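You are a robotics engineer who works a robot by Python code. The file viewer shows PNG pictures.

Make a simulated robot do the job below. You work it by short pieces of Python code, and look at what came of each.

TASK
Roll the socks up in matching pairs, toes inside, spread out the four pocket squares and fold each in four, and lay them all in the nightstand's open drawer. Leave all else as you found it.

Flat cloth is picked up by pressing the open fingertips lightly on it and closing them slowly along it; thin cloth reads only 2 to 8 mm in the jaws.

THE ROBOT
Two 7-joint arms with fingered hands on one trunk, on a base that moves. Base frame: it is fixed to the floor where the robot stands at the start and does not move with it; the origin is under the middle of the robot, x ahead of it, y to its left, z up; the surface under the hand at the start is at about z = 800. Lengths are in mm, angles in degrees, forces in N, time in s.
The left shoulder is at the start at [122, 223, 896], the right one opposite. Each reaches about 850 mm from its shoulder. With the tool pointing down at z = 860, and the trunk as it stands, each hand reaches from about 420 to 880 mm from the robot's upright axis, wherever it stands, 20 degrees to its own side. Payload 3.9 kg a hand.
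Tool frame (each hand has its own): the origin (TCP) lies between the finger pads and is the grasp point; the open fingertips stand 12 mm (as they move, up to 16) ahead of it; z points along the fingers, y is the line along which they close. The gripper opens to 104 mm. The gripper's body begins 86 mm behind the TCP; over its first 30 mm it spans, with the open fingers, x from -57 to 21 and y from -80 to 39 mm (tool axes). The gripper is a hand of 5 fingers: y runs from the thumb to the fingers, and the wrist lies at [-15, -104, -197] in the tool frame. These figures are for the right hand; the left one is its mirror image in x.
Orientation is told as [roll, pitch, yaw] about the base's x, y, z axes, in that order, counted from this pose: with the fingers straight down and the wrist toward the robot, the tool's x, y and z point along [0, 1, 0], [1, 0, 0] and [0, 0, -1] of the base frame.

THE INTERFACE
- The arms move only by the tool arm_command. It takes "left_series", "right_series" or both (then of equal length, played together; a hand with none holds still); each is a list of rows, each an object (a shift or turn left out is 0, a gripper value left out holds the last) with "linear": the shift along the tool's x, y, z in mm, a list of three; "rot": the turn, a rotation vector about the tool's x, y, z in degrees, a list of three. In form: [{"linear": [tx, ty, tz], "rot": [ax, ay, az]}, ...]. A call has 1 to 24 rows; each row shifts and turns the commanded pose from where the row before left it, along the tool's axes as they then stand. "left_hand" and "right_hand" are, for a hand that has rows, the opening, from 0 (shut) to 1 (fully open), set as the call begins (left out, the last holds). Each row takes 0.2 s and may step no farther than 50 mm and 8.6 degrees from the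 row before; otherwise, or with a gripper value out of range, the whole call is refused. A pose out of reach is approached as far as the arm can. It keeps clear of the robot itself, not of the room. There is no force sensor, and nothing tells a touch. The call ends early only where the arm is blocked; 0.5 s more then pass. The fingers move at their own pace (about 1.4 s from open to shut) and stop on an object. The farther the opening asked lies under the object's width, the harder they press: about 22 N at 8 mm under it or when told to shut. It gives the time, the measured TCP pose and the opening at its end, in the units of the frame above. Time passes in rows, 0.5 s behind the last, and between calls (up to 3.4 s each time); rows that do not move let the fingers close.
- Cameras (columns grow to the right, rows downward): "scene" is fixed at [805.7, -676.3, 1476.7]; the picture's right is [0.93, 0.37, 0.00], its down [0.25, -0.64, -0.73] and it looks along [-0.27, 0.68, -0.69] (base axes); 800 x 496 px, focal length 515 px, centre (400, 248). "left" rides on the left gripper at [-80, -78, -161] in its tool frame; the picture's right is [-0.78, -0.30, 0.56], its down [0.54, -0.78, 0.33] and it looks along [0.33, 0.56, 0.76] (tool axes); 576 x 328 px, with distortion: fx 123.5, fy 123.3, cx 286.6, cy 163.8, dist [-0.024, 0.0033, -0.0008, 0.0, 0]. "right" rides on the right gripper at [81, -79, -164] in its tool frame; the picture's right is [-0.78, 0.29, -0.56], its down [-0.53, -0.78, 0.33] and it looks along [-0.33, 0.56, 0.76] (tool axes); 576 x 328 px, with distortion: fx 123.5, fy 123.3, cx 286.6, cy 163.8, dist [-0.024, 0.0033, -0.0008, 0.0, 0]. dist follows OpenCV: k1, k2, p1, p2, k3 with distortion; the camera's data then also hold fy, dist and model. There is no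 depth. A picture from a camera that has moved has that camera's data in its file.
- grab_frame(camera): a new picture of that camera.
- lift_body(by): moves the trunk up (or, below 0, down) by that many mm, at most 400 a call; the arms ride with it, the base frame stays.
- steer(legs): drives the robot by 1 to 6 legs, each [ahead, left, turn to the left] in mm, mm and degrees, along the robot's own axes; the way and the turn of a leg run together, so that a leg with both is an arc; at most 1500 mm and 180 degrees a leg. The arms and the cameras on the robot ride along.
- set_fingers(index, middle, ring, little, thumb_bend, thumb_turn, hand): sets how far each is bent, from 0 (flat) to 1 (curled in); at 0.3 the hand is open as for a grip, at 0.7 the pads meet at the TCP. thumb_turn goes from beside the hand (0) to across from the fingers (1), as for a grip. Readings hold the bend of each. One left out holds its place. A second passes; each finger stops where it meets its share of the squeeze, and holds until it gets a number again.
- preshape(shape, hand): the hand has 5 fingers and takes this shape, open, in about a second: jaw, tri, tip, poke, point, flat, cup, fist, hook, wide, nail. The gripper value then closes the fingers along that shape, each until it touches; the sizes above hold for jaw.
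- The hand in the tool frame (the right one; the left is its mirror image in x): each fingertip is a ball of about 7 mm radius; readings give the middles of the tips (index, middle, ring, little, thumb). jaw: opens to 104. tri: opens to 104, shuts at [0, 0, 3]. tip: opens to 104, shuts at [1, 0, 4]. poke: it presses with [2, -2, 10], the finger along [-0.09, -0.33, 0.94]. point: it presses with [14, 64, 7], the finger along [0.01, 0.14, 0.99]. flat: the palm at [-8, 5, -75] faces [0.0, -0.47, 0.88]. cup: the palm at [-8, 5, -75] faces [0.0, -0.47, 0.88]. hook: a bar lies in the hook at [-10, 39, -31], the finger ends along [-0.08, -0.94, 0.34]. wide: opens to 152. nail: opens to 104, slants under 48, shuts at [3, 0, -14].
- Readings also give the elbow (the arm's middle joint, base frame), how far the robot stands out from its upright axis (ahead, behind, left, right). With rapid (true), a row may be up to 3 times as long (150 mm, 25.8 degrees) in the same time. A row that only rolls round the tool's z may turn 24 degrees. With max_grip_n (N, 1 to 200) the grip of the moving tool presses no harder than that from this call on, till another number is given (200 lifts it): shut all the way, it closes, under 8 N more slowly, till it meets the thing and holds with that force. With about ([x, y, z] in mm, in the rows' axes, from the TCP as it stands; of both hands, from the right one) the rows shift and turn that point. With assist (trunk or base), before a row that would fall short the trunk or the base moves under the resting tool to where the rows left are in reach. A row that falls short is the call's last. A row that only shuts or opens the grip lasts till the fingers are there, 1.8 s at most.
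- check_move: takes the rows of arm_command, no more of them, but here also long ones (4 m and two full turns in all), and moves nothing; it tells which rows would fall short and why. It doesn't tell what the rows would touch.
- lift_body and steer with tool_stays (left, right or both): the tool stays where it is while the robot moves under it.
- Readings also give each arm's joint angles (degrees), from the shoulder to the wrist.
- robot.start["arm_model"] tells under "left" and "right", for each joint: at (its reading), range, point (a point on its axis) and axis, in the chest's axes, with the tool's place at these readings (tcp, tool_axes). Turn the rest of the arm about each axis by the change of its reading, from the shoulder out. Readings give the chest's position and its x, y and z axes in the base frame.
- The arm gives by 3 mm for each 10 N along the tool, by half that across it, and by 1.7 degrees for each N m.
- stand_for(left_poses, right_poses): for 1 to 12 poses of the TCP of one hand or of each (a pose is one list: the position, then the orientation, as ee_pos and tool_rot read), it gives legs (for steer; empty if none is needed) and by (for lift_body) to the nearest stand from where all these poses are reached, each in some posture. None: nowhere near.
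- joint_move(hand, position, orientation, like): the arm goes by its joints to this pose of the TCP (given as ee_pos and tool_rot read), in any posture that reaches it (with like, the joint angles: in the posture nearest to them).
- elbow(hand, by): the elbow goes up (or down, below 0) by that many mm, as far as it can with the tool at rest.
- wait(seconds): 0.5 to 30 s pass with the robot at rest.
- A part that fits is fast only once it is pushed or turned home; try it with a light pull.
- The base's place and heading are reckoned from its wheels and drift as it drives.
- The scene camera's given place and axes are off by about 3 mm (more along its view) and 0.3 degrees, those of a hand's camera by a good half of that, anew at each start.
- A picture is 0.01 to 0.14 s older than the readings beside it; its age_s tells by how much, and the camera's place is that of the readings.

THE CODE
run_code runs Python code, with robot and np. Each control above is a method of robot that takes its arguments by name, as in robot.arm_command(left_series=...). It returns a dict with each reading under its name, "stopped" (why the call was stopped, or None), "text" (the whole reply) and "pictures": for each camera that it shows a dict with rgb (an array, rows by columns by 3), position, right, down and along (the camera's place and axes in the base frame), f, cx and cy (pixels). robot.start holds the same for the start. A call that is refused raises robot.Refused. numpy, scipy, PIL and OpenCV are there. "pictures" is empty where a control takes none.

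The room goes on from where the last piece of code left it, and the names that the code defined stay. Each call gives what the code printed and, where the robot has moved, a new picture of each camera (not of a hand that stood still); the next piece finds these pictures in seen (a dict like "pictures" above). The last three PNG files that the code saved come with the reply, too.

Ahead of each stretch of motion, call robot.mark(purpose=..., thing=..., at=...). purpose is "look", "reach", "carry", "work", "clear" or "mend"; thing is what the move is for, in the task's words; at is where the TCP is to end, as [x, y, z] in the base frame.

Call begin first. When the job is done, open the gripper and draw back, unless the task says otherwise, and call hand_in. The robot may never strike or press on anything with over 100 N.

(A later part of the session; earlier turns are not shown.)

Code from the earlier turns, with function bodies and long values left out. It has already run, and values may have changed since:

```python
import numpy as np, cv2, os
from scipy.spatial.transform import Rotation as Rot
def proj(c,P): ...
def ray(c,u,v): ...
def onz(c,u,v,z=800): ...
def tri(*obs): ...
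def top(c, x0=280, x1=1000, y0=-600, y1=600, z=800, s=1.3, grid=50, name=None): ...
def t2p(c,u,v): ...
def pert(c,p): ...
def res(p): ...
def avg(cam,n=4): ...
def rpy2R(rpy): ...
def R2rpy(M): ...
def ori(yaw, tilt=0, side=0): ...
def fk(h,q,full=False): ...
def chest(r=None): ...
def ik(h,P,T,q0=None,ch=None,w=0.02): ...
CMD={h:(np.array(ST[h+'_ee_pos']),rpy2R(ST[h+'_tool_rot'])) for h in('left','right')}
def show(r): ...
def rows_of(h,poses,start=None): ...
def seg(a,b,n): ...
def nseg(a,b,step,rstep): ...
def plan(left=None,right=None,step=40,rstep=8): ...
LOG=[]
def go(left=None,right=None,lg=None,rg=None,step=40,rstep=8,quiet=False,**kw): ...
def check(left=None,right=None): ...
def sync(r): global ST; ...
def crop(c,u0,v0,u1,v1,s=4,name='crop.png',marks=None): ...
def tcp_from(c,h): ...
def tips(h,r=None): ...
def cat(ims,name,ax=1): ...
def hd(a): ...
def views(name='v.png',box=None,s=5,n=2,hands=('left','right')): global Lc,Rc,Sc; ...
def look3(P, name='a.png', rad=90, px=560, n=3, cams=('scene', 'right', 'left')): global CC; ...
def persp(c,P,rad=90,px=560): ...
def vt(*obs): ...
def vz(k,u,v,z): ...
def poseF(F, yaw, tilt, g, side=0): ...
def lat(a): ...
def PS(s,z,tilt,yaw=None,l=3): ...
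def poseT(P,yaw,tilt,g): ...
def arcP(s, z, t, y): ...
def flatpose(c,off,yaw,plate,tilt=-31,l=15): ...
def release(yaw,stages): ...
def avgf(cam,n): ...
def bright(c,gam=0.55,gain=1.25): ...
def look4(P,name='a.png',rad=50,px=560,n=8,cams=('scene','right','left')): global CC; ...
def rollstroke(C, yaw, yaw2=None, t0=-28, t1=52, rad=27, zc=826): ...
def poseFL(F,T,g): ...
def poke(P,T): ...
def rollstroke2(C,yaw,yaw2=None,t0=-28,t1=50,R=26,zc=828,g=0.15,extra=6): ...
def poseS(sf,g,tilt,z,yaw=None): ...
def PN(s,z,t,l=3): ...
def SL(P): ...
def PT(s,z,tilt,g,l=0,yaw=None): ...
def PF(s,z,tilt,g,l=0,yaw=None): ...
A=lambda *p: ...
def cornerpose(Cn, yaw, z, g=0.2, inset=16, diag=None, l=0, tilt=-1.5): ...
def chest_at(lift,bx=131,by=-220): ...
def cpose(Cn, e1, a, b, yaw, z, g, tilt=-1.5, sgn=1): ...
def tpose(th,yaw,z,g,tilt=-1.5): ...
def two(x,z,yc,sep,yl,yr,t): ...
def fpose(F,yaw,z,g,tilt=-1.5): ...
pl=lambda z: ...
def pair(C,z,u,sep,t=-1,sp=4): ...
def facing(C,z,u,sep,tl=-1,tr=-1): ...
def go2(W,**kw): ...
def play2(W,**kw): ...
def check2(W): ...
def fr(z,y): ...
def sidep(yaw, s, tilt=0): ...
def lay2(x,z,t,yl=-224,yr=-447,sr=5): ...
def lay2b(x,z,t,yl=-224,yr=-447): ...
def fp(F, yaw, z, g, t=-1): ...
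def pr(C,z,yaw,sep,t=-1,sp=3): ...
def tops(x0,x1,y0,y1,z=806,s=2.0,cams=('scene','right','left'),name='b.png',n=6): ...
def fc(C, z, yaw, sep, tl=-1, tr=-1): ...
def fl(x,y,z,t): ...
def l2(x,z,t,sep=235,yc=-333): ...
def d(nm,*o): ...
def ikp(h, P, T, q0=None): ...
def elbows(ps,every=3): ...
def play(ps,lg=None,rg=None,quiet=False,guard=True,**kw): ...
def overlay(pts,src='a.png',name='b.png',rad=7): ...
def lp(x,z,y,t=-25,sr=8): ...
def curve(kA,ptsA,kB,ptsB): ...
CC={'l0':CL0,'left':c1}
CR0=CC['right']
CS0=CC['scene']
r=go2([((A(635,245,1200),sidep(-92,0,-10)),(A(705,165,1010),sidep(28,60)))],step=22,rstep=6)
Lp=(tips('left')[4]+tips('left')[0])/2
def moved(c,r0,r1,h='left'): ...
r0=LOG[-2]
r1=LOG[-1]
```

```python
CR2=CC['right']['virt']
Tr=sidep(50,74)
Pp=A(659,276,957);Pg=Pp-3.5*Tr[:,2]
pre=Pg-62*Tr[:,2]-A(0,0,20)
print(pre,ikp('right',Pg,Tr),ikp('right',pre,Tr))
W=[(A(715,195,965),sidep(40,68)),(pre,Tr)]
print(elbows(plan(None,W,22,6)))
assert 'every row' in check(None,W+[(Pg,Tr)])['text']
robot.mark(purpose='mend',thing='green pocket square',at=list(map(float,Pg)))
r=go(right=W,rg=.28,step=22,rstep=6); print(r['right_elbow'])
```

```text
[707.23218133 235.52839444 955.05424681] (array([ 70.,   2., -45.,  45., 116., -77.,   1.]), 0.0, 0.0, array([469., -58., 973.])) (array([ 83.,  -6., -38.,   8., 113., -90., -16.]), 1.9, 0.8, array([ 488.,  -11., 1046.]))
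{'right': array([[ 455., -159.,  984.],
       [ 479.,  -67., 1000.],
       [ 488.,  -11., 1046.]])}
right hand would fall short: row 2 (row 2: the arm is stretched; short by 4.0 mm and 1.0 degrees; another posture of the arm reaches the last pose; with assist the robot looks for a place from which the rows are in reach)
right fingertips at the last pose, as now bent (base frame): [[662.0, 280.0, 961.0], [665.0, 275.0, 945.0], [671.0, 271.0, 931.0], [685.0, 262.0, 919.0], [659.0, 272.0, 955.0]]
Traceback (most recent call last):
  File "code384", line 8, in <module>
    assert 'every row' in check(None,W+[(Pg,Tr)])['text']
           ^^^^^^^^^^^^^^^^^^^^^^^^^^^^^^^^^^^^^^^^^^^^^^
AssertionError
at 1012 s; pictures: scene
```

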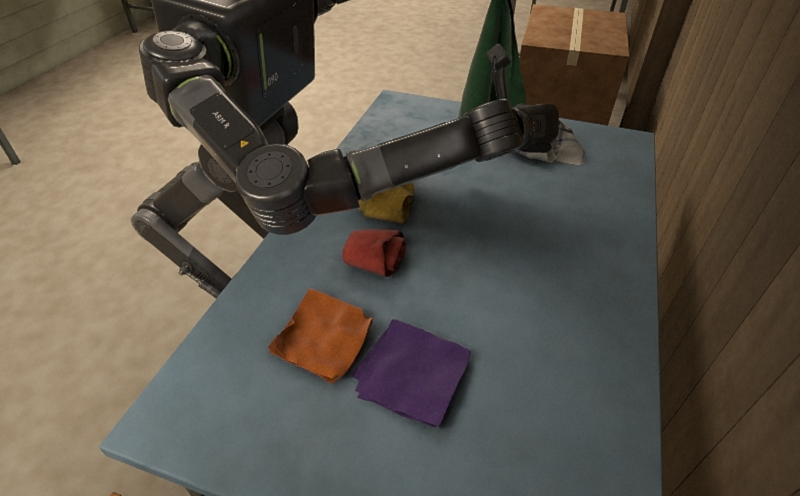

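```python
look4(A(670,268,955),rad=55,px=800,n=8,cams=('right','scene'))
t0=tips('right');dv=Pg-pre
overlay([(t0[i]+dv*s,col) for s in (1,) for i,col in ((0,'red'),(1,'orange'),(4,'blue'))]+[(Pp,'white')],name='a.png')
```

```text
at 1016 s; pictures: a.png
```

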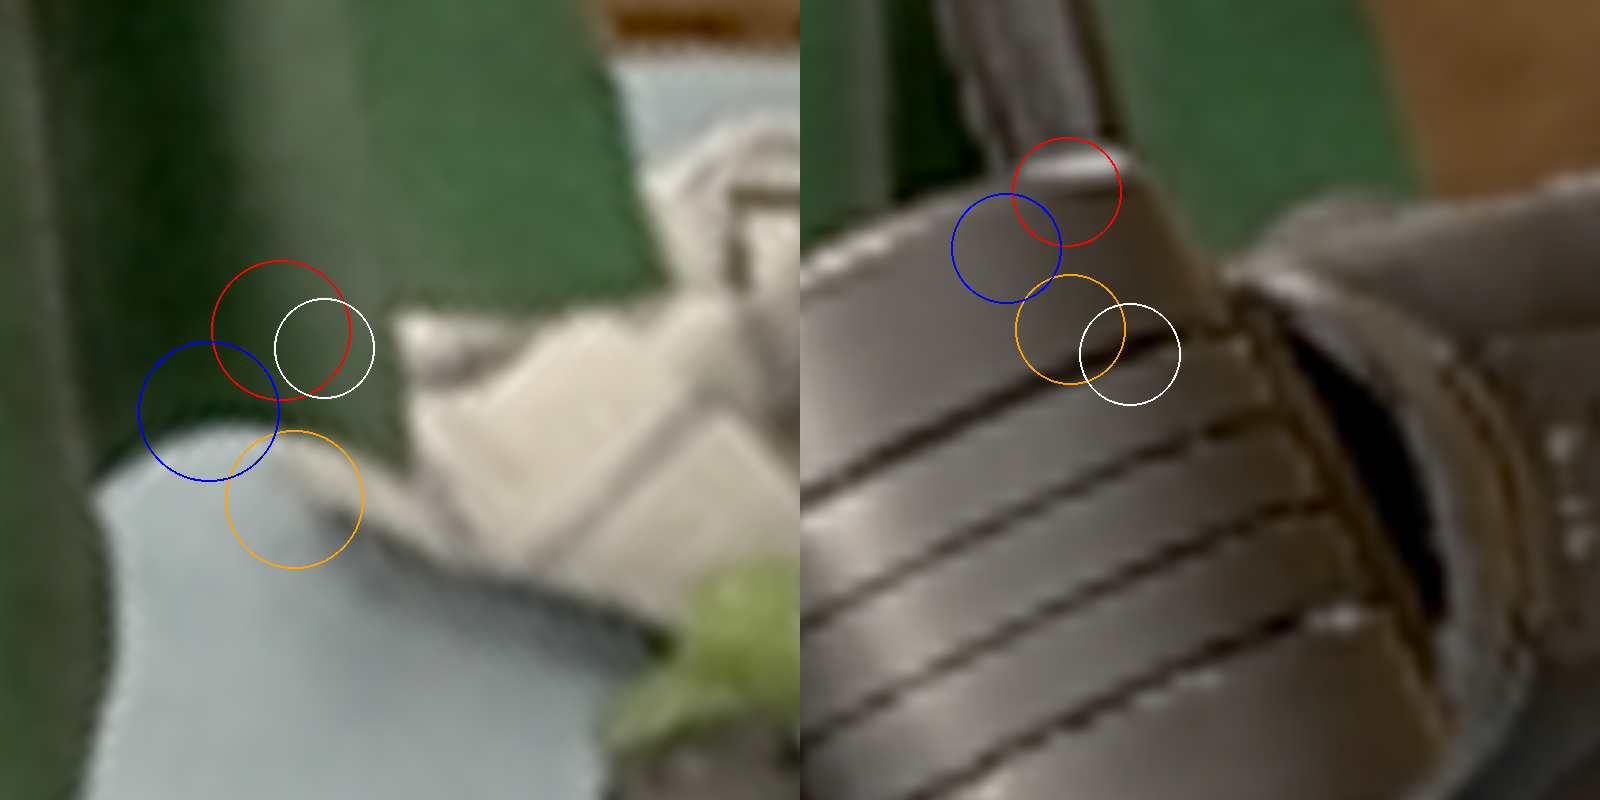

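```python
CR2=CC['right']['virt']; rA=LOG[-1]
sh=A(10,-65,5)
Pp=A(659,276,957)+sh;Pg=Pp-3.5*Tr[:,2]
pre=Pg-62*Tr[:,2]-A(0,0,20)
W=[((CMD['left'][0]+sh,CMD['left'][1]),(pre,Tr))]
print(pre,ikp('right',Pg,Tr),ikp('right',pre,Tr))
assert check2(W+[(W[0][0],(Pg,Tr))])
r=go2(W,rg=.28,step=9,rstep=4); print(r['right_elbow']); robot.wait(seconds=1.5)
```

```text
[717.23218133 170.52839444 960.05424681] (array([ 70.,   8., -42.,  45., 117., -83.,   0.]), 0.0, 0.0, array([467., -92., 974.])) (array([ 84.,  -0., -37.,   8., 113., -95., -17.]), 3.4, 1.4, array([ 491.,  -45., 1049.]))
right hand would fall short: row 1 (row 1: the arm is stretched; short by 4.0 mm and 2.0 degrees; another posture of the arm reaches the last pose; with assist the robot looks for a place from which the rows are in reach)
left fingertips at the last pose, as now bent (base frame): [[638.0, 180.0, 1201.0], [655.0, 179.0, 1200.0], [672.0, 181.0, 1204.0], [687.0, 181.0, 1217.0], [646.0, 189.0, 1199.0]]
right fingertips at the last pose, as now bent (base frame): [[671.0, 215.0, 967.0], [674.0, 210.0, 951.0], [681.0, 206.0, 936.0], [695.0, 197.0, 924.0], [669.0, 207.0, 960.0]]
Traceback (most recent call last):
  File "code386", line 7, in <module>
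    assert check2(W+[(W[0][0],(Pg,Tr))])
           ~~~~~~^^^^^^^^^^^^^^^^^^^^^^^
AssertionError
at 1018 s; pictures: scene
```

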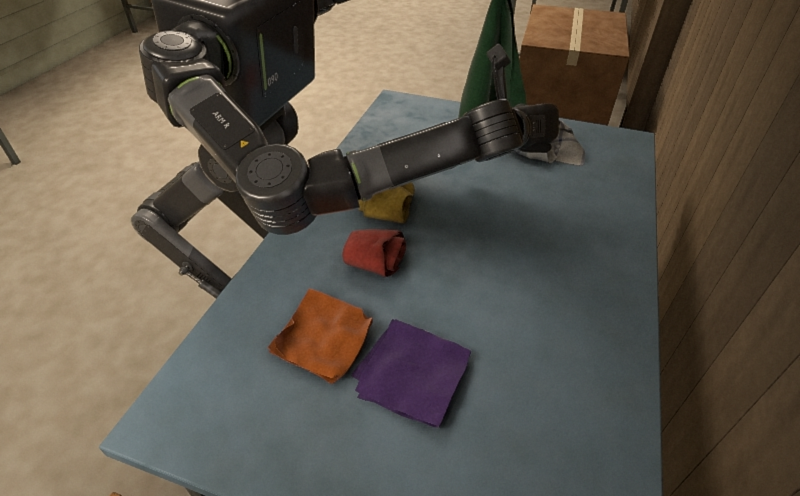

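```python
look4(A(680,203,960),rad=55,px=640,n=12)
t0=tips('right');dv=Pg-pre
overlay([(t0[i]+dv*s,col) for s in (1,) for i,col in ((0,'red'),(1,'orange'),(4,'blue'))]+[(Pp,'white')],name='a.png')
```

```text
at 1024 s; pictures: a.png
```

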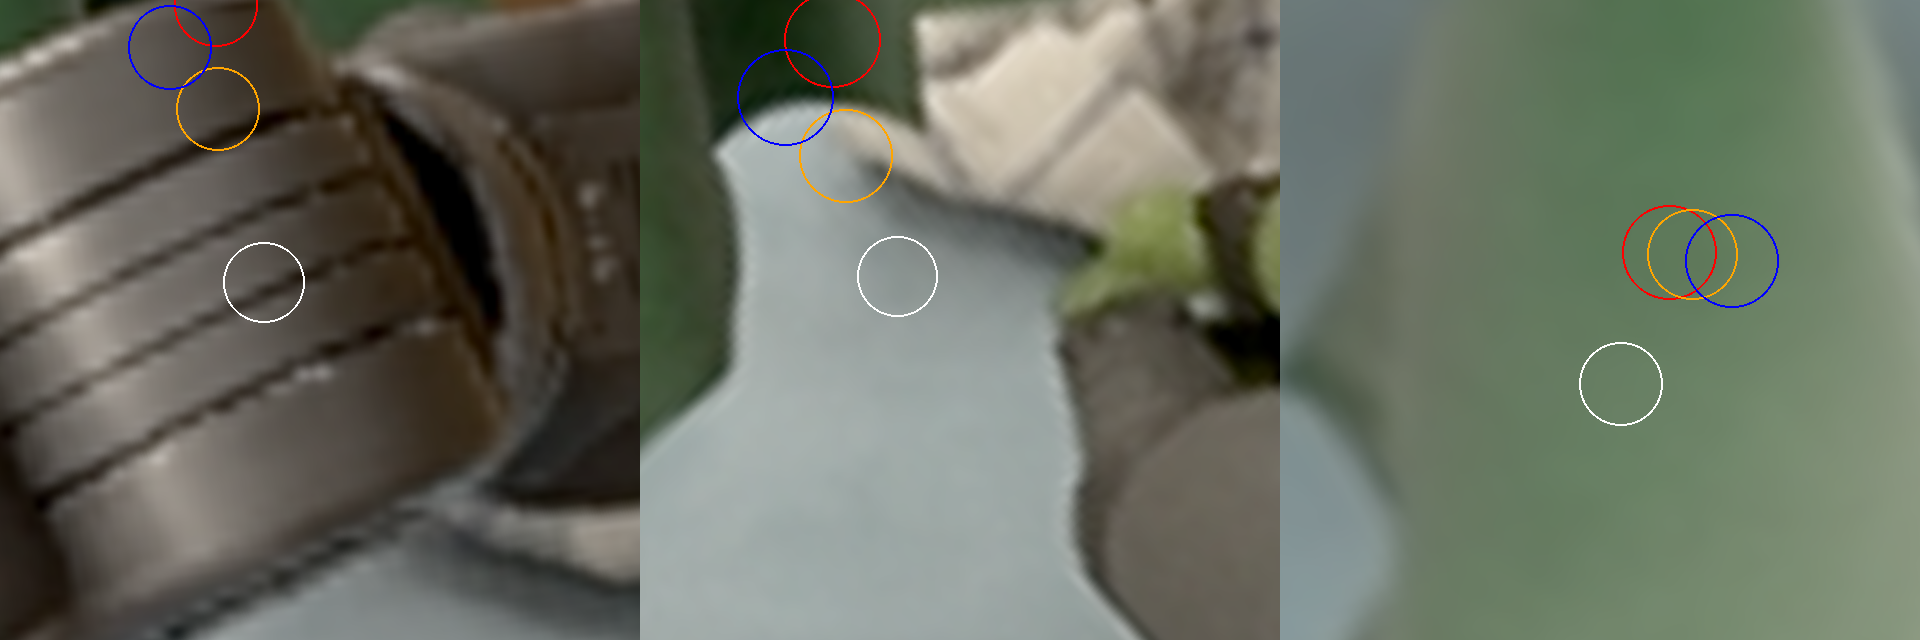

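```python
sh=A(-28,-15,10)
Tr=sidep(46,74)
Pp=A(659,276,957)+sh;Pg=Pp-3.5*Tr[:,2]
pre=Pg-56*Tr[:,2]-A(0,0,18)
W=[((CMD['left'][0]+sh,CMD['left'][1]),(pre,Tr))]
print(pre,ikp('right',Pg,Tr),ikp('right',pre,Tr))
ok=check2(W+[(W[0][0],(Pg,Tr))])
if ok:
    r=go2(W,rg=.28,step=12,rstep=4); print(r['right_elbow']); robot.wait(seconds=1.5)
    look4(Pp+A(10,-8,-3),rad=55,px=640,n=12)
    t0=tips('right');dv=Pg-pre
    overlay([(t0[i]+dv*s,col) for s in (1,) for i,col in ((0,'red'),(1,'orange'),(4,'blue'))]+[(Pp,'white')],name='a.png')
```

```text
[672.14269089 221.26896524 965.40042267] (array([ 63.,  10., -43.,  66., 112., -70.,  13.]), 0.0, 0.0, array([ 447., -102.,  937.])) (array([ 68.,   9., -41.,  52., 114., -77.,   5.]), 0.0, 0.0, array([460., -98., 960.]))
every row is in reach
left fingertips at the last pose, as now bent (base frame): [[600.0, 230.0, 1206.0], [617.0, 229.0, 1205.0], [634.0, 231.0, 1209.0], [649.0, 231.0, 1222.0], [608.0, 239.0, 1204.0]]
right fingertips at the last pose, as now bent (base frame): [[634.0, 265.0, 971.0], [637.0, 260.0, 955.0], [643.0, 256.0, 941.0], [656.0, 245.0, 929.0], [631.0, 257.0, 965.0]]
t 1029.0 stopped None
left [606.0, 232.8, 1209.2] [0.0, -10.0, -92.1] w 0.0 err [-1.   2.8 -0.8] bend [0.7, 0.71, 0.72, 0.72, 0.7, 1.0] q [117, 31, -70, 72, 130, -87, -35]
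right [673.8, 220.7, 964.4] [73.7, -0.2, 45.9] w 27.4 err [ 1.7 -0.6 -1. ] bend [0.59, 0.58, 0.59, 0.59, 0.6, 1.0] q [75, 15, -62, 53, 135, -69, -1]
[468.0, -129.0, 995.0]
at 1031 s; pictures: scene, right, left, a.png
```

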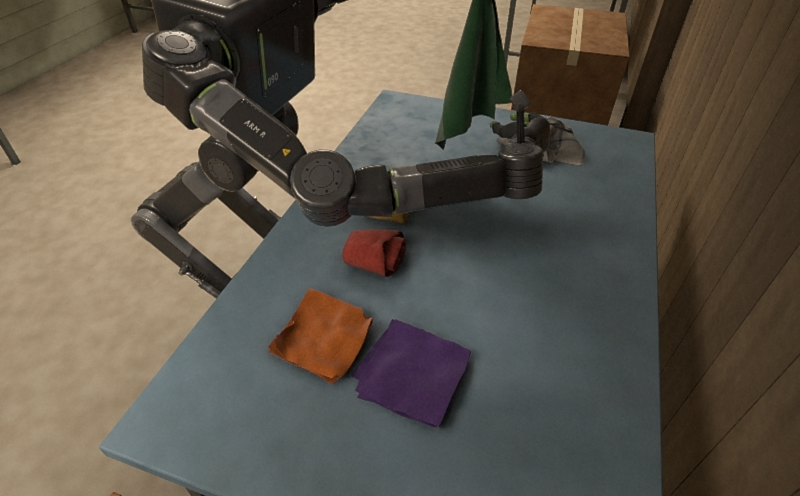

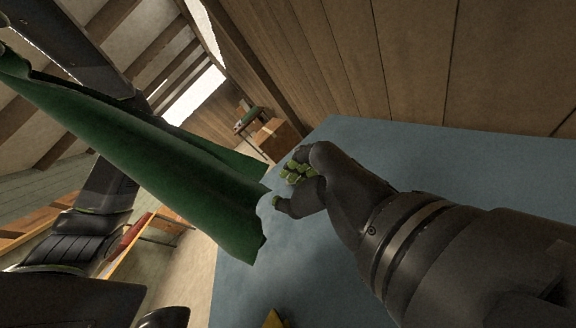

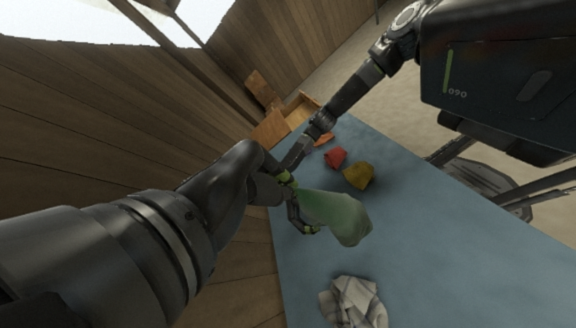

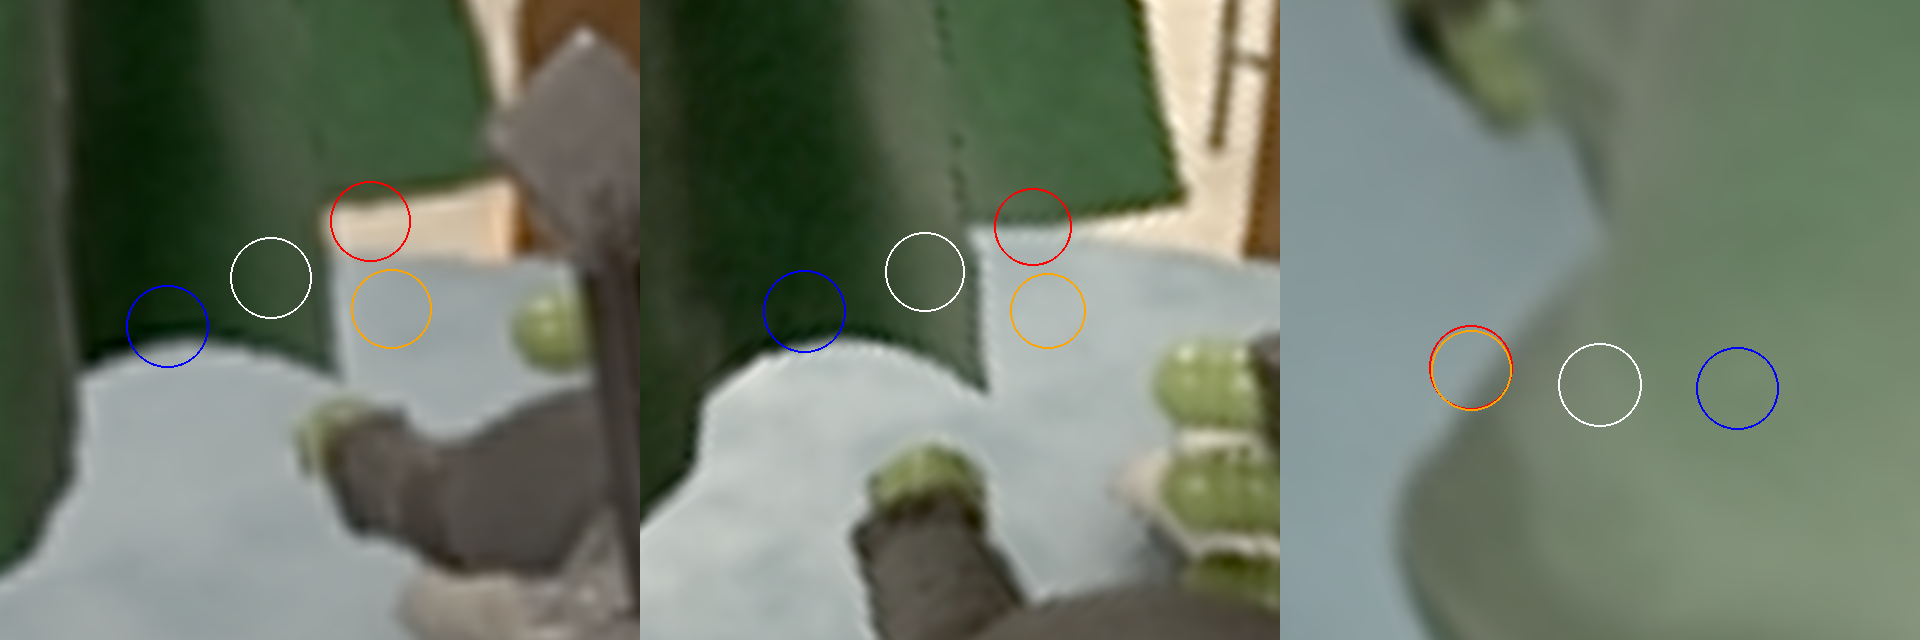

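```python
Lp=(tips('left')[4]+tips('left')[0])/2
d('tip',('scene',340,383),('right',990,395))
cm=moved(CR2,rA,LOG[-1])
print(CR2['cx'],tri(vt(('right',990,395)),(cm,418,478)),tri(vt(('scene',340,383)),(cm,418,478)))
print('edge');curve('scene',[(300,360),(250,342),(200,337),(130,355)],'right',[(990,395),(950,365),(900,345),(850,338),(790,348),(740,375),(705,405)])
print('vert');curve('scene',[(333,300),(322,210)],'right',[(990,395),(982,300),(970,228),(955,120)])
```

```text
tip [645.1 255.1 949.5] [1.5, 1.5] 259
400.0 (array([644.1, 259.5, 944.5]), [0.3, 0.3]) (array([644.7, 250.1, 953.4]), [0.3, 0.3])
edge
(300, 360) [934. 359.] (array([638.5, 247.4, 958.9]), [0.1, 0.1]) 248
(250, 342) [866. 340.] (array([632.3, 234.3, 968.9]), [0.0, 0.0]) 237
(200, 337) [794. 347.] (array([626.8, 220.4, 975.8]), [0.9, 0.9]) 230
(130, 355) [800. 346.] (array([607.7, 255. , 951.1]), [1.6, 1.6]) 254
vert
(333, 300) [982. 299.] (array([641.8, 261.4, 963.5]), [0.0, 0.0]) 245
(322, 210) [967. 210.] (array([640.6, 257.4, 983. ]), [0.0, 0.0]) 226
at 1031 s; pictures: none, as the robot has not moved
```

```python
Pp=A(629,272,963);Pg=Pp-3.5*Tr[:,2]+A(-1.5,1,1)
r=go(right=[(Pg-32*Tr[:,2]-A(0,0,9),Tr),(Pg,Tr)],step=13,quiet=True)
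r=play(dict(right=[(Pg,Tr)]*4),rg=0,max_grip_n=7); print(r['right_elbow'])
```

```text
t 1034.7 stopped None
left [606.2, 233.1, 1208.8] [-0.1, -10.0, -92.1] w 0.0 err [-0.8  3.1 -1.2] bend [0.7, 0.71, 0.72, 0.72, 0.7, 1.0] q [117, 31, -70, 72, 130, -87, -35]
right [631.9, 269.9, 963.6] [73.7, -0.1, 45.8] w 0.0 err [ 2.  -0.8 -1.4] bend [0.7, 0.71, 0.72, 0.72, 0.7, 1.0] q [73, 16, -66, 67, 133, -57, 6]
[463.0, -134.0, 984.0]
at 1035 s; pictures: scene, right
```

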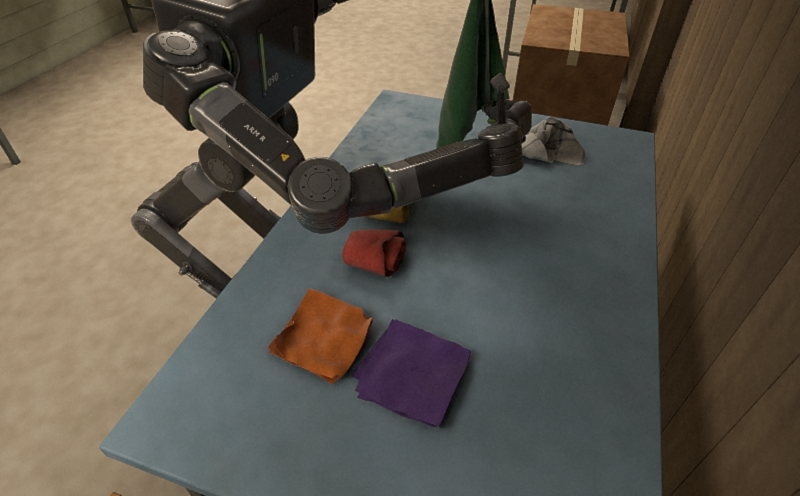

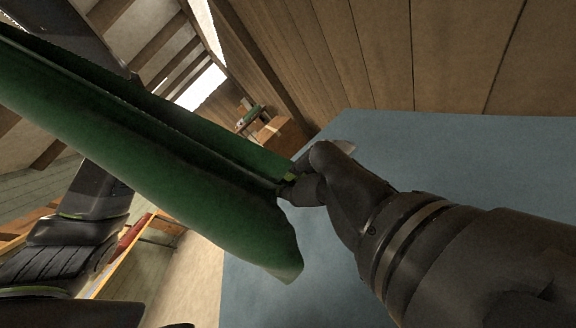

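```python
look4(A(632,268,968),rad=45,px=800,n=12,cams=('scene','right'))
```

```text
at 1040 s; pictures: a.png
```

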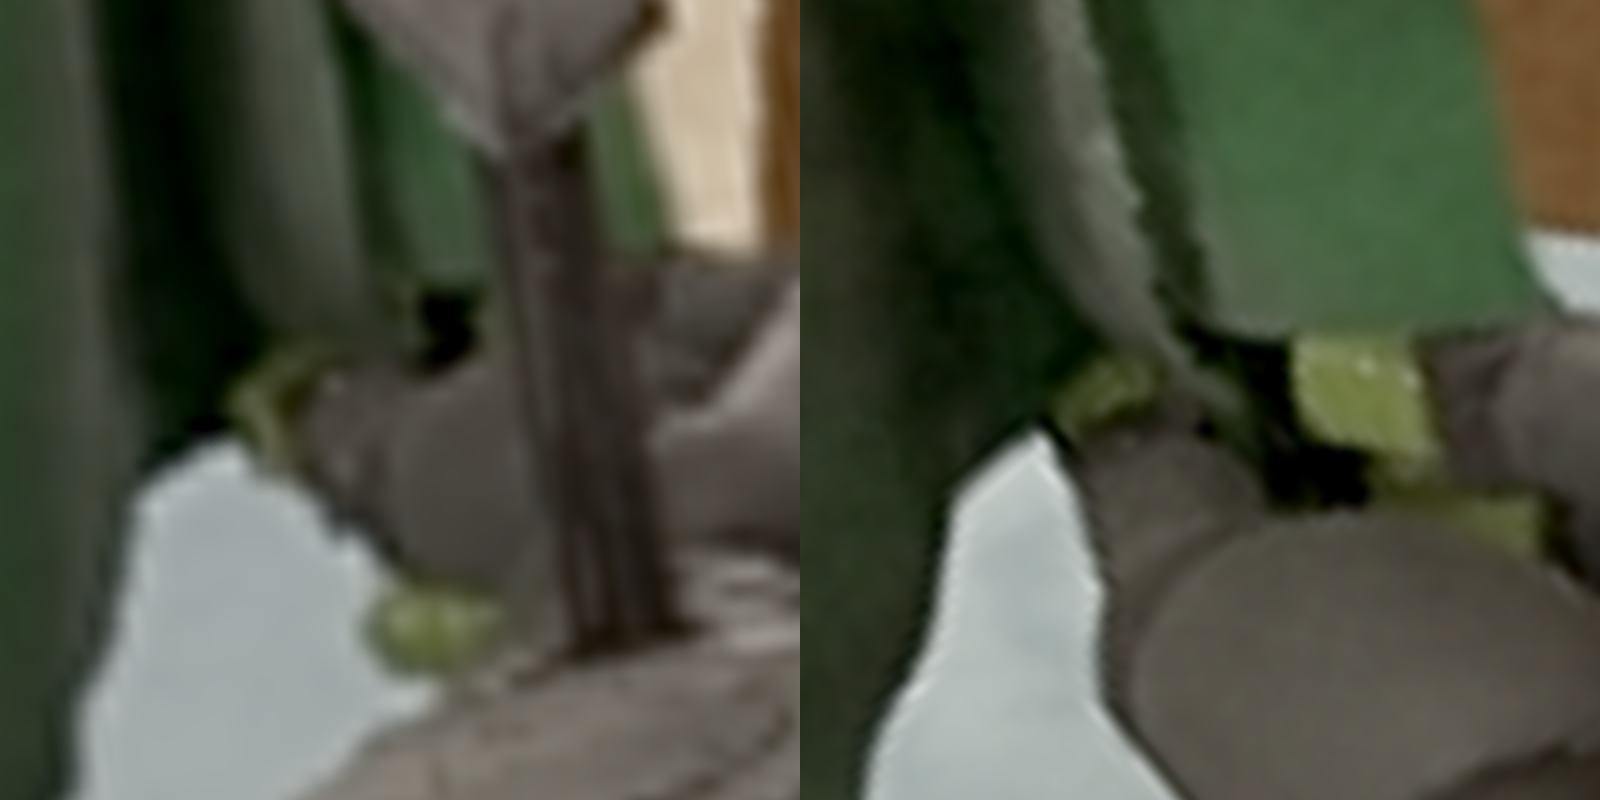

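```python
W=[((A(625,245,1205),sidep(-88,0,-10)),(A(680,190,990),sidep(35,64))),
   ((A(680,260,1190),sidep(-72,0,-12)),(A(730,110,1030),sidep(22,46))),
   ((A(735,275,1150),sidep(-58,0,-18)),(A(765,65,1080),sidep(10,24,-15))),
   ((A(790,285,1112),sidep(-45,0,-25)),(A(790,57,1112),sidep(3,5,-25)))]
if check2(W):
    robot.mark(purpose='work',thing='green pocket square',at=[790,57,1112])
    r=go2(W,step=26,rstep=6); robot.wait(seconds=1)
    look4(A(790,170,990),rad=190,px=640,n=8)
```

```text
every row is in reach
left fingertips at the last pose, as now bent (base frame): [[788.0, 280.0, 1109.0], [800.0, 292.0, 1108.0], [809.0, 306.0, 1111.0], [818.0, 319.0, 1123.0], [787.0, 292.0, 1104.0]]
right fingertips at the last pose, as now bent (base frame): [[794.0, 62.0, 1111.0], [795.0, 45.0, 1108.0], [792.0, 29.0, 1110.0], [789.0, 12.0, 1121.0], [785.0, 55.0, 1106.0]]
t 1049.4 stopped None
left [789.1, 286.9, 1110.9] [-0.1, -25.4, -44.9] w 0.0 err [-0.9  1.9 -1.1] bend [0.7, 0.71, 0.72, 0.72, 0.7, 1.0] q [108, 41, -83, 77, 105, -44, -9]
right [790.1, 56.2, 1113.3] [5.4, -25.4, 0.6] w 0.0 err [ 0.1 -0.8  1.3] bend [0.7, 0.71, 0.72, 0.72, 0.7, 1.0] q [118, 33, -95, 91, 55, -60, 69]
at 1054 s; pictures: scene, right, left, a.png
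```

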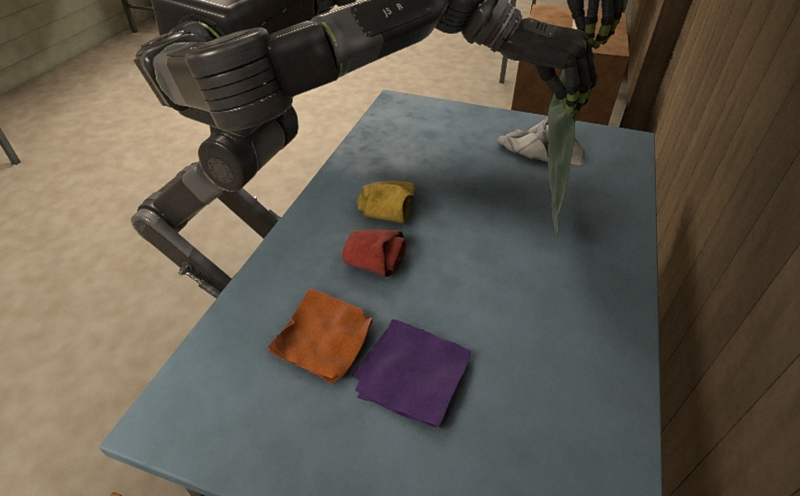

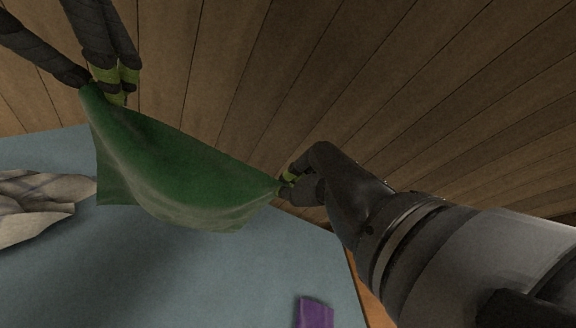

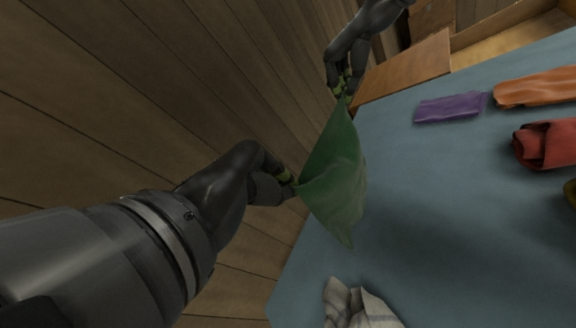

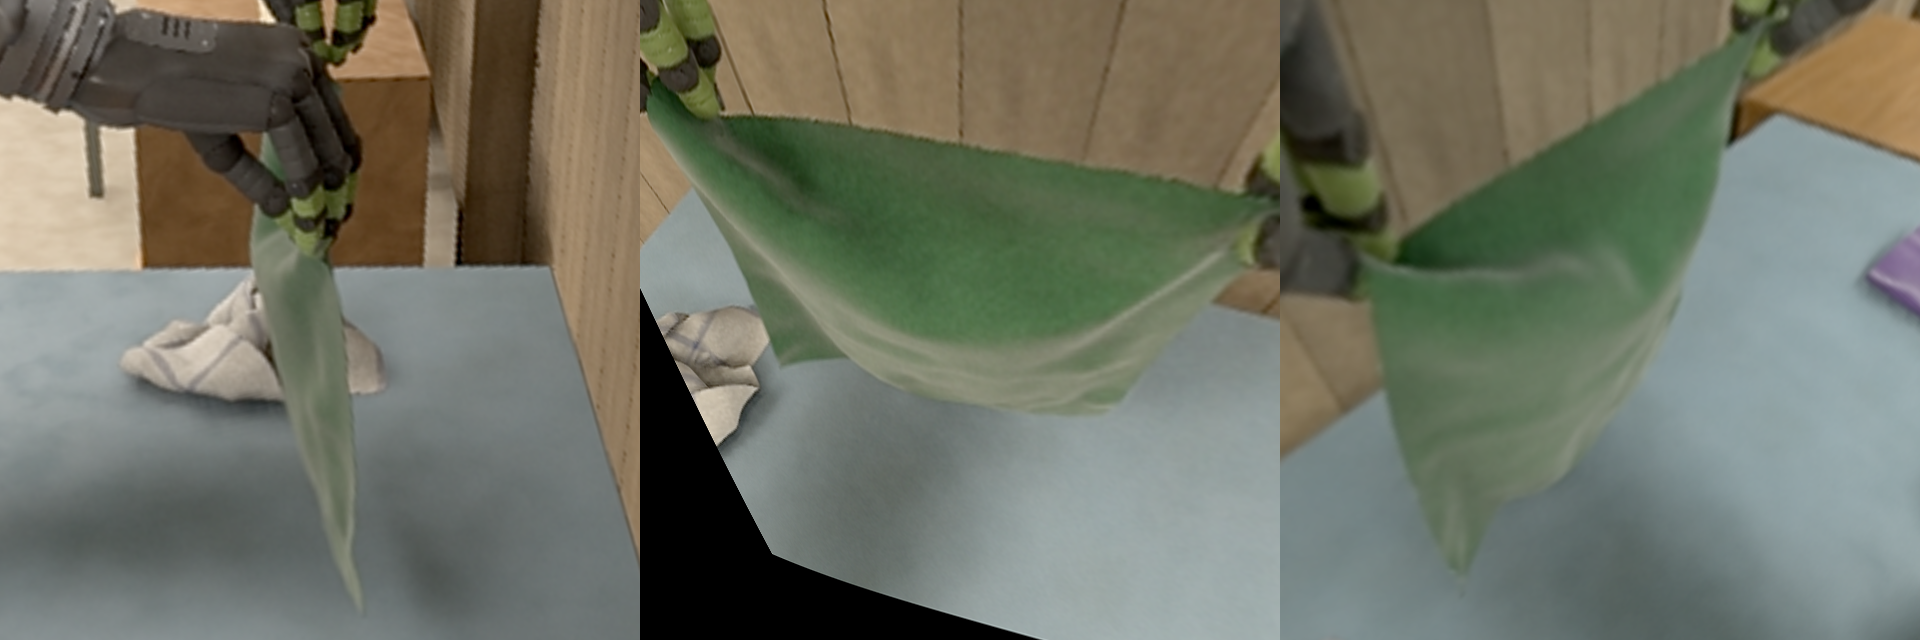

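```python
def lp(x,z,y,t=-25,hl=-30,sep=237): return ((A(x,y,z),sidep(hl,0,t)),(A(x,y-sep,z),sidep(3,0,t)))
W=[lp(890,1080,286,hl=-32),lp(890,1042,284),lp(872,1012,280),lp(820,978,275),lp(722,902,272,-23),lp(664,850,272,-21),lp(636,825,272,-20)]
if check2(W):
    robot.mark(purpose='carry',thing='green pocket square',at=[636,272,825])
    r=go2(W,step=[30,20,20,24,26,24,20],rstep=6)
    look4(A(650,255,815),rad=60,px=640,n=6,name='a.png')
    top(bright(avgf('scene',6)),560,960,-40,360,z=803,s=2,grid=20,name='c.png')
```

```text
every row is in reach
left fingertips at the last pose, as now bent (base frame): [[636.0, 266.0, 821.0], [644.0, 281.0, 820.0], [650.0, 298.0, 824.0], [655.0, 312.0, 836.0], [631.0, 277.0, 818.0]]
right fingertips at the last pose, as now bent (base frame): [[642.0, 39.0, 822.0], [642.0, 22.0, 821.0], [639.0, 6.0, 824.0], [638.0, -10.0, 837.0], [632.0, 32.0, 818.0]]
t 1063.4 stopped None
left [635.5, 273.3, 824.5] [-0.4, -20.1, -30.0] w 0.0 err [-0.5  1.3 -0.5] bend [0.7, 0.71, 0.72, 0.72, 0.7, 1.0] q [77, 54, -93, 120, 20, -43, 67]
right [637.7, 32.7, 824.7] [-0.3, -20.4, 2.8] w 0.0 err [ 1.7 -2.3 -0.3] bend [0.69, 0.71, 0.72, 0.72, 0.7, 1.0] q [89, 44, -108, 123, 12, -72, 98]
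at 1063 s; pictures: scene, right, left, a.png, c.png
```

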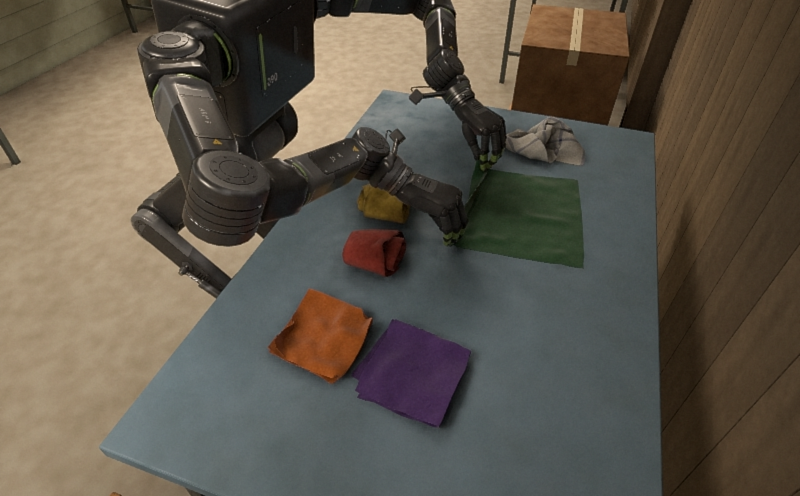

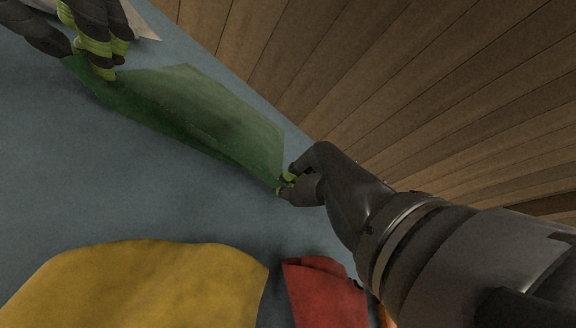

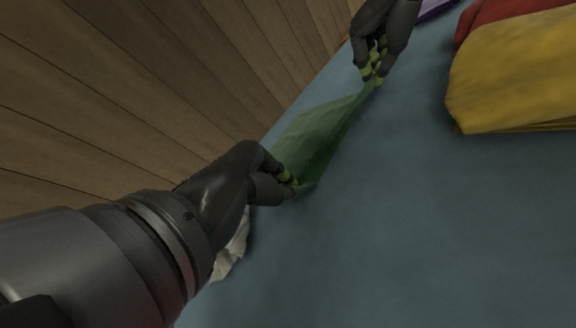

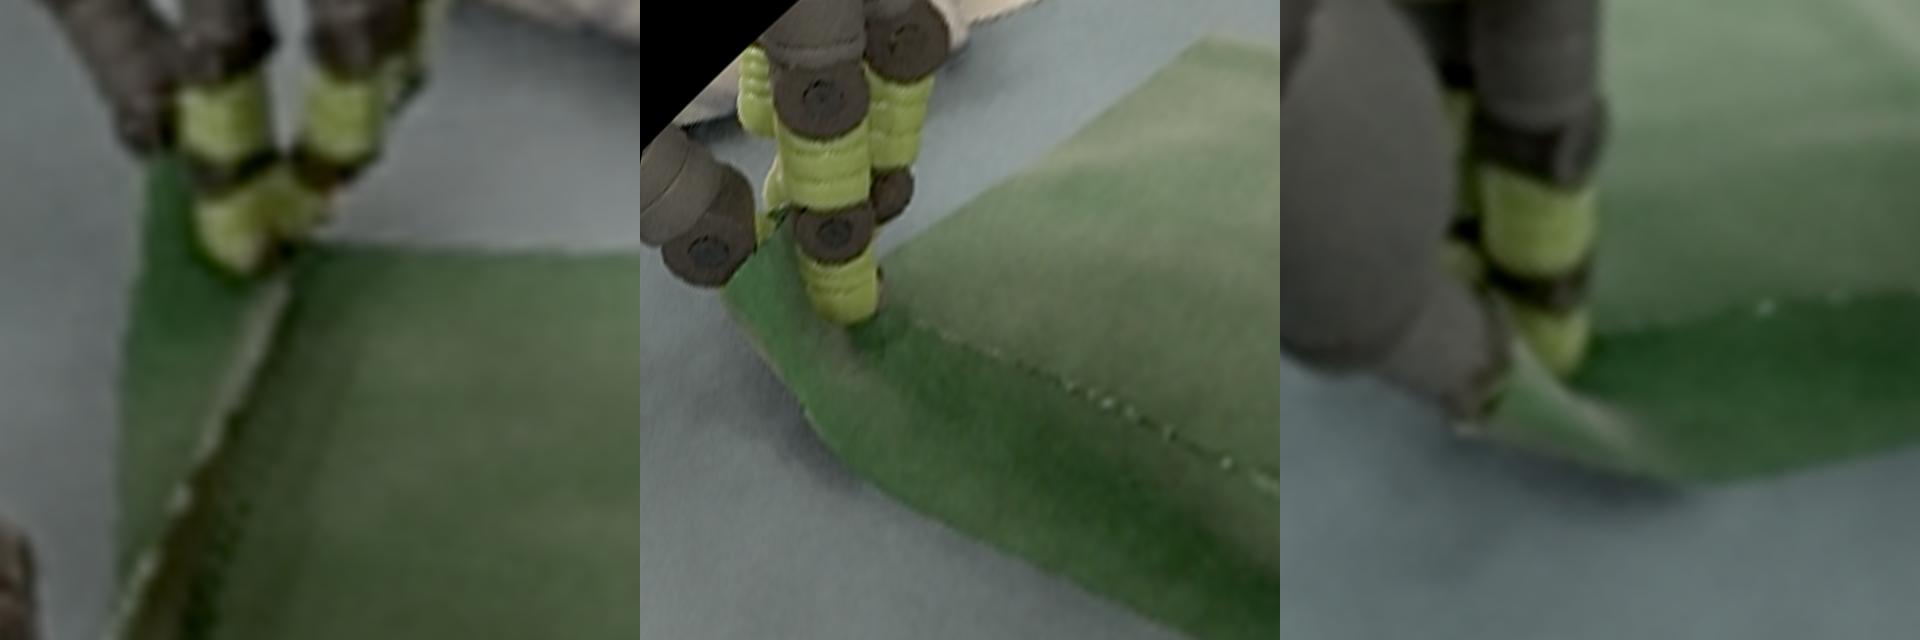

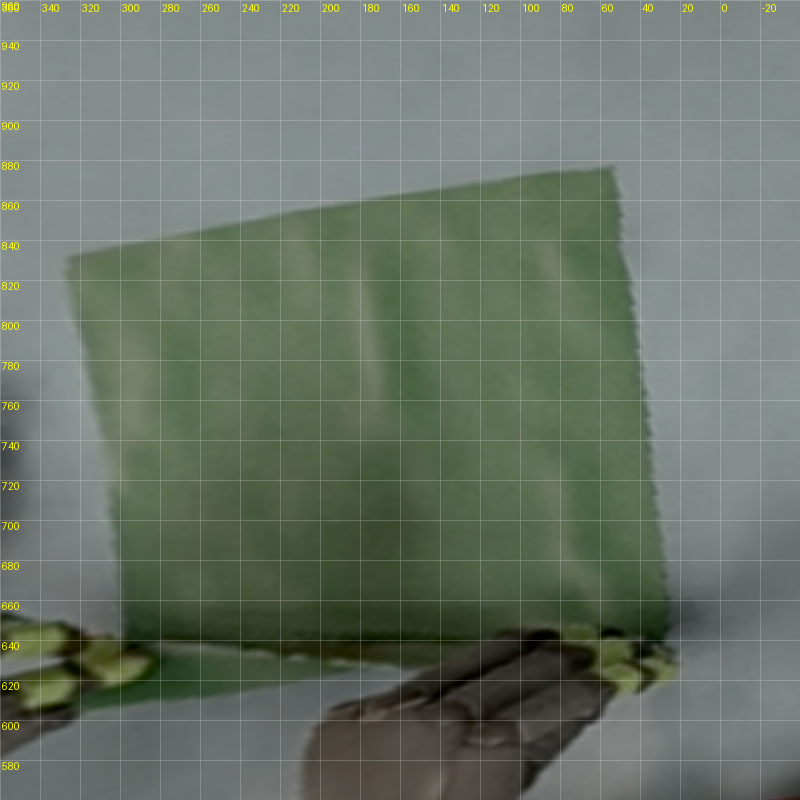

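```python
W=[(A(630,273,832),sidep(-60,0,-14)),(A(622,273,836),sidep(-95,0,-8)),(A(612,273,832),sidep(-130,0,-2))]
print(ikp('left',*W[-1]))
if 'every row' in check(W,None)['text']:
    robot.mark(purpose='work',thing='green pocket square',at=[612,273,832])
    r=go(left=W,step=20,rstep=7.5)
    look4(A(635,255,815),rad=70,px=640,n=6,name='a.png')
```

```text
(array([ 83.,  31., -82.,  73., 118., -87., -89.]), 0.0, 0.0, array([ 460.,  539., 1040.]))
every row is in reach
left fingertips at the last pose, as now bent (base frame): [[606.0, 277.0, 827.0], [620.0, 266.0, 826.0], [634.0, 256.0, 831.0], [644.0, 246.0, 843.0], [618.0, 280.0, 827.0]]
t 1068.0 stopped None
left [611.9, 272.8, 832.3] [0.3, -2.5, -130.1] w 0.0 err [-0.1 -0.2  0.3] bend [0.69, 0.71, 0.72, 0.72, 0.7, 1.0] q [78, 31, -74, 74, 113, -90, -87]
right [636.7, 35.2, 825.2] [0.0, -20.3, 2.9] w 0.0 err [0.7 0.2 0.2] bend [0.69, 0.71, 0.72, 0.72, 0.7, 1.0] q [89, 44, -108, 124, 12, -72, 98]
at 1068 s; pictures: scene, left, a.png
```

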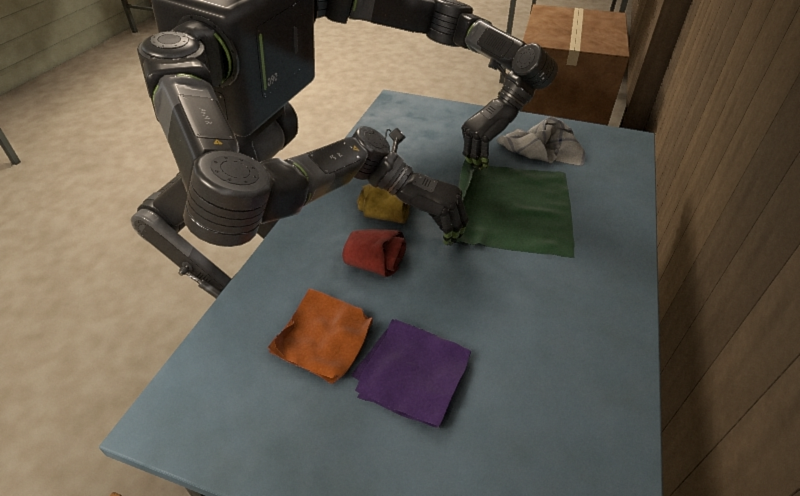

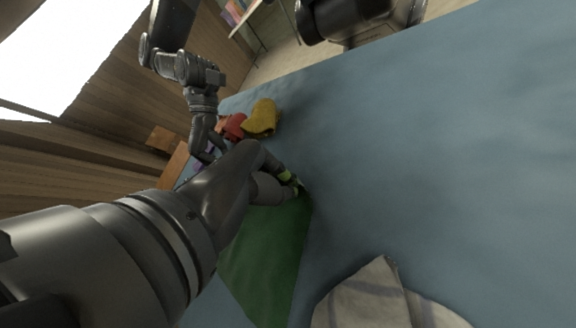

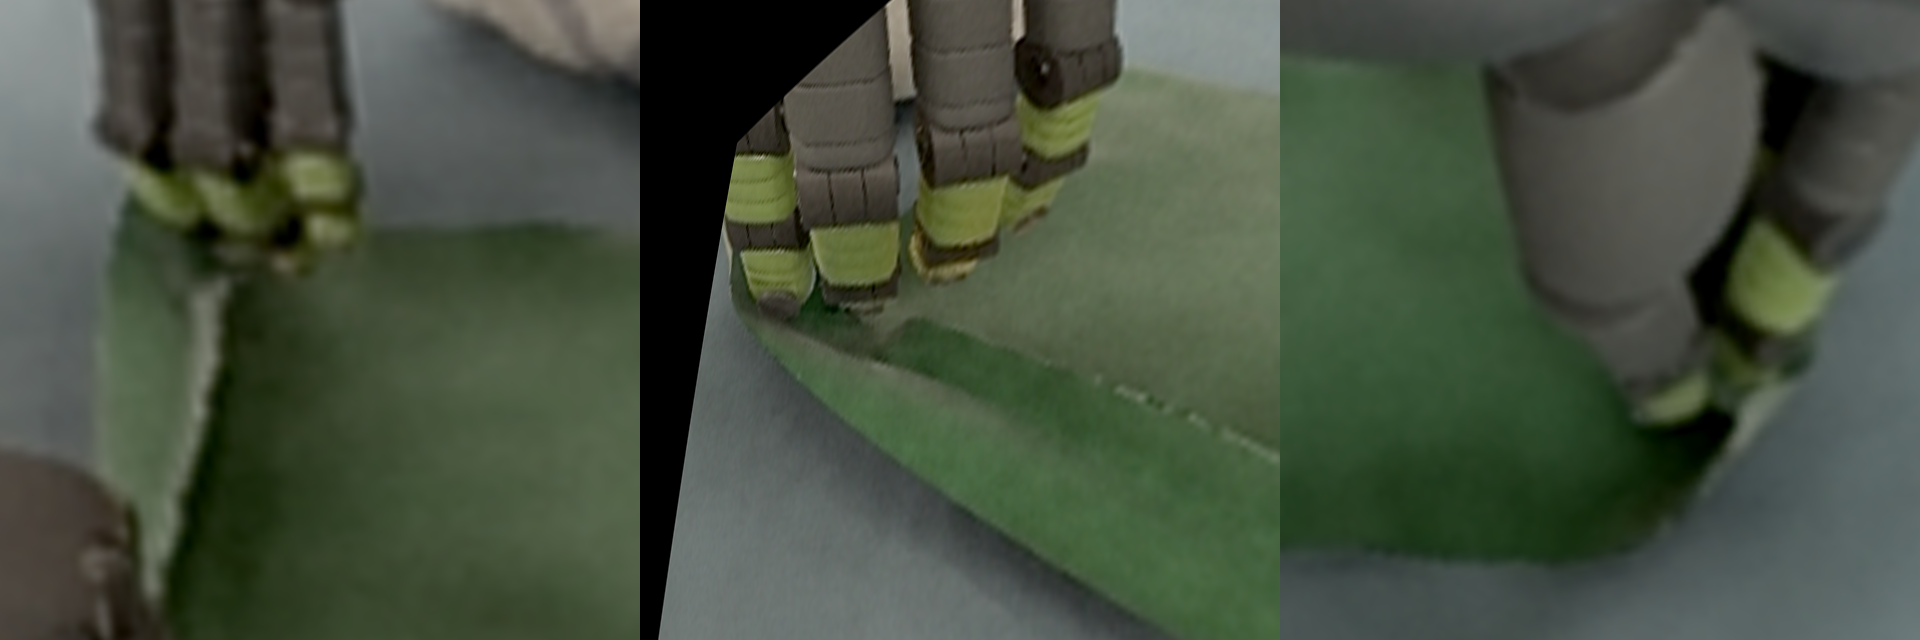

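```python
T=CMD['left'][1]
robot.mark(purpose='work',thing='green pocket square',at=[560,262,850])
rows=[(612,273,831),(609,272,828),(602,270,824),(592,268,822),(581,266,821),(570,264,822),(561,262,828),(556,262,842),(560,266,866)]
r=play(dict(left=[(A(*p),T) for p in rows]),lg=.22)
look4(A(620,250,805),rad=90,px=640,n=6,name='a.png')
```

```text
t 1071.4 stopped None
left [559.7, 268.0, 865.3] [0.0, -2.2, -129.9] w 23.4 err [-0.3  2.  -0.7] bend [0.61, 0.61, 0.61, 0.61, 0.61, 1.0] q [78, 36, -71, 91, 114, -89, -76]
right [637.7, 32.5, 824.7] [-0.2, -20.4, 2.8] w 0.0 err [ 1.7 -2.5 -0.3] bend [0.69, 0.71, 0.72, 0.72, 0.7, 1.0] q [89, 44, -108, 123, 12, -72, 98]
at 1073 s; pictures: scene, left, a.png
```

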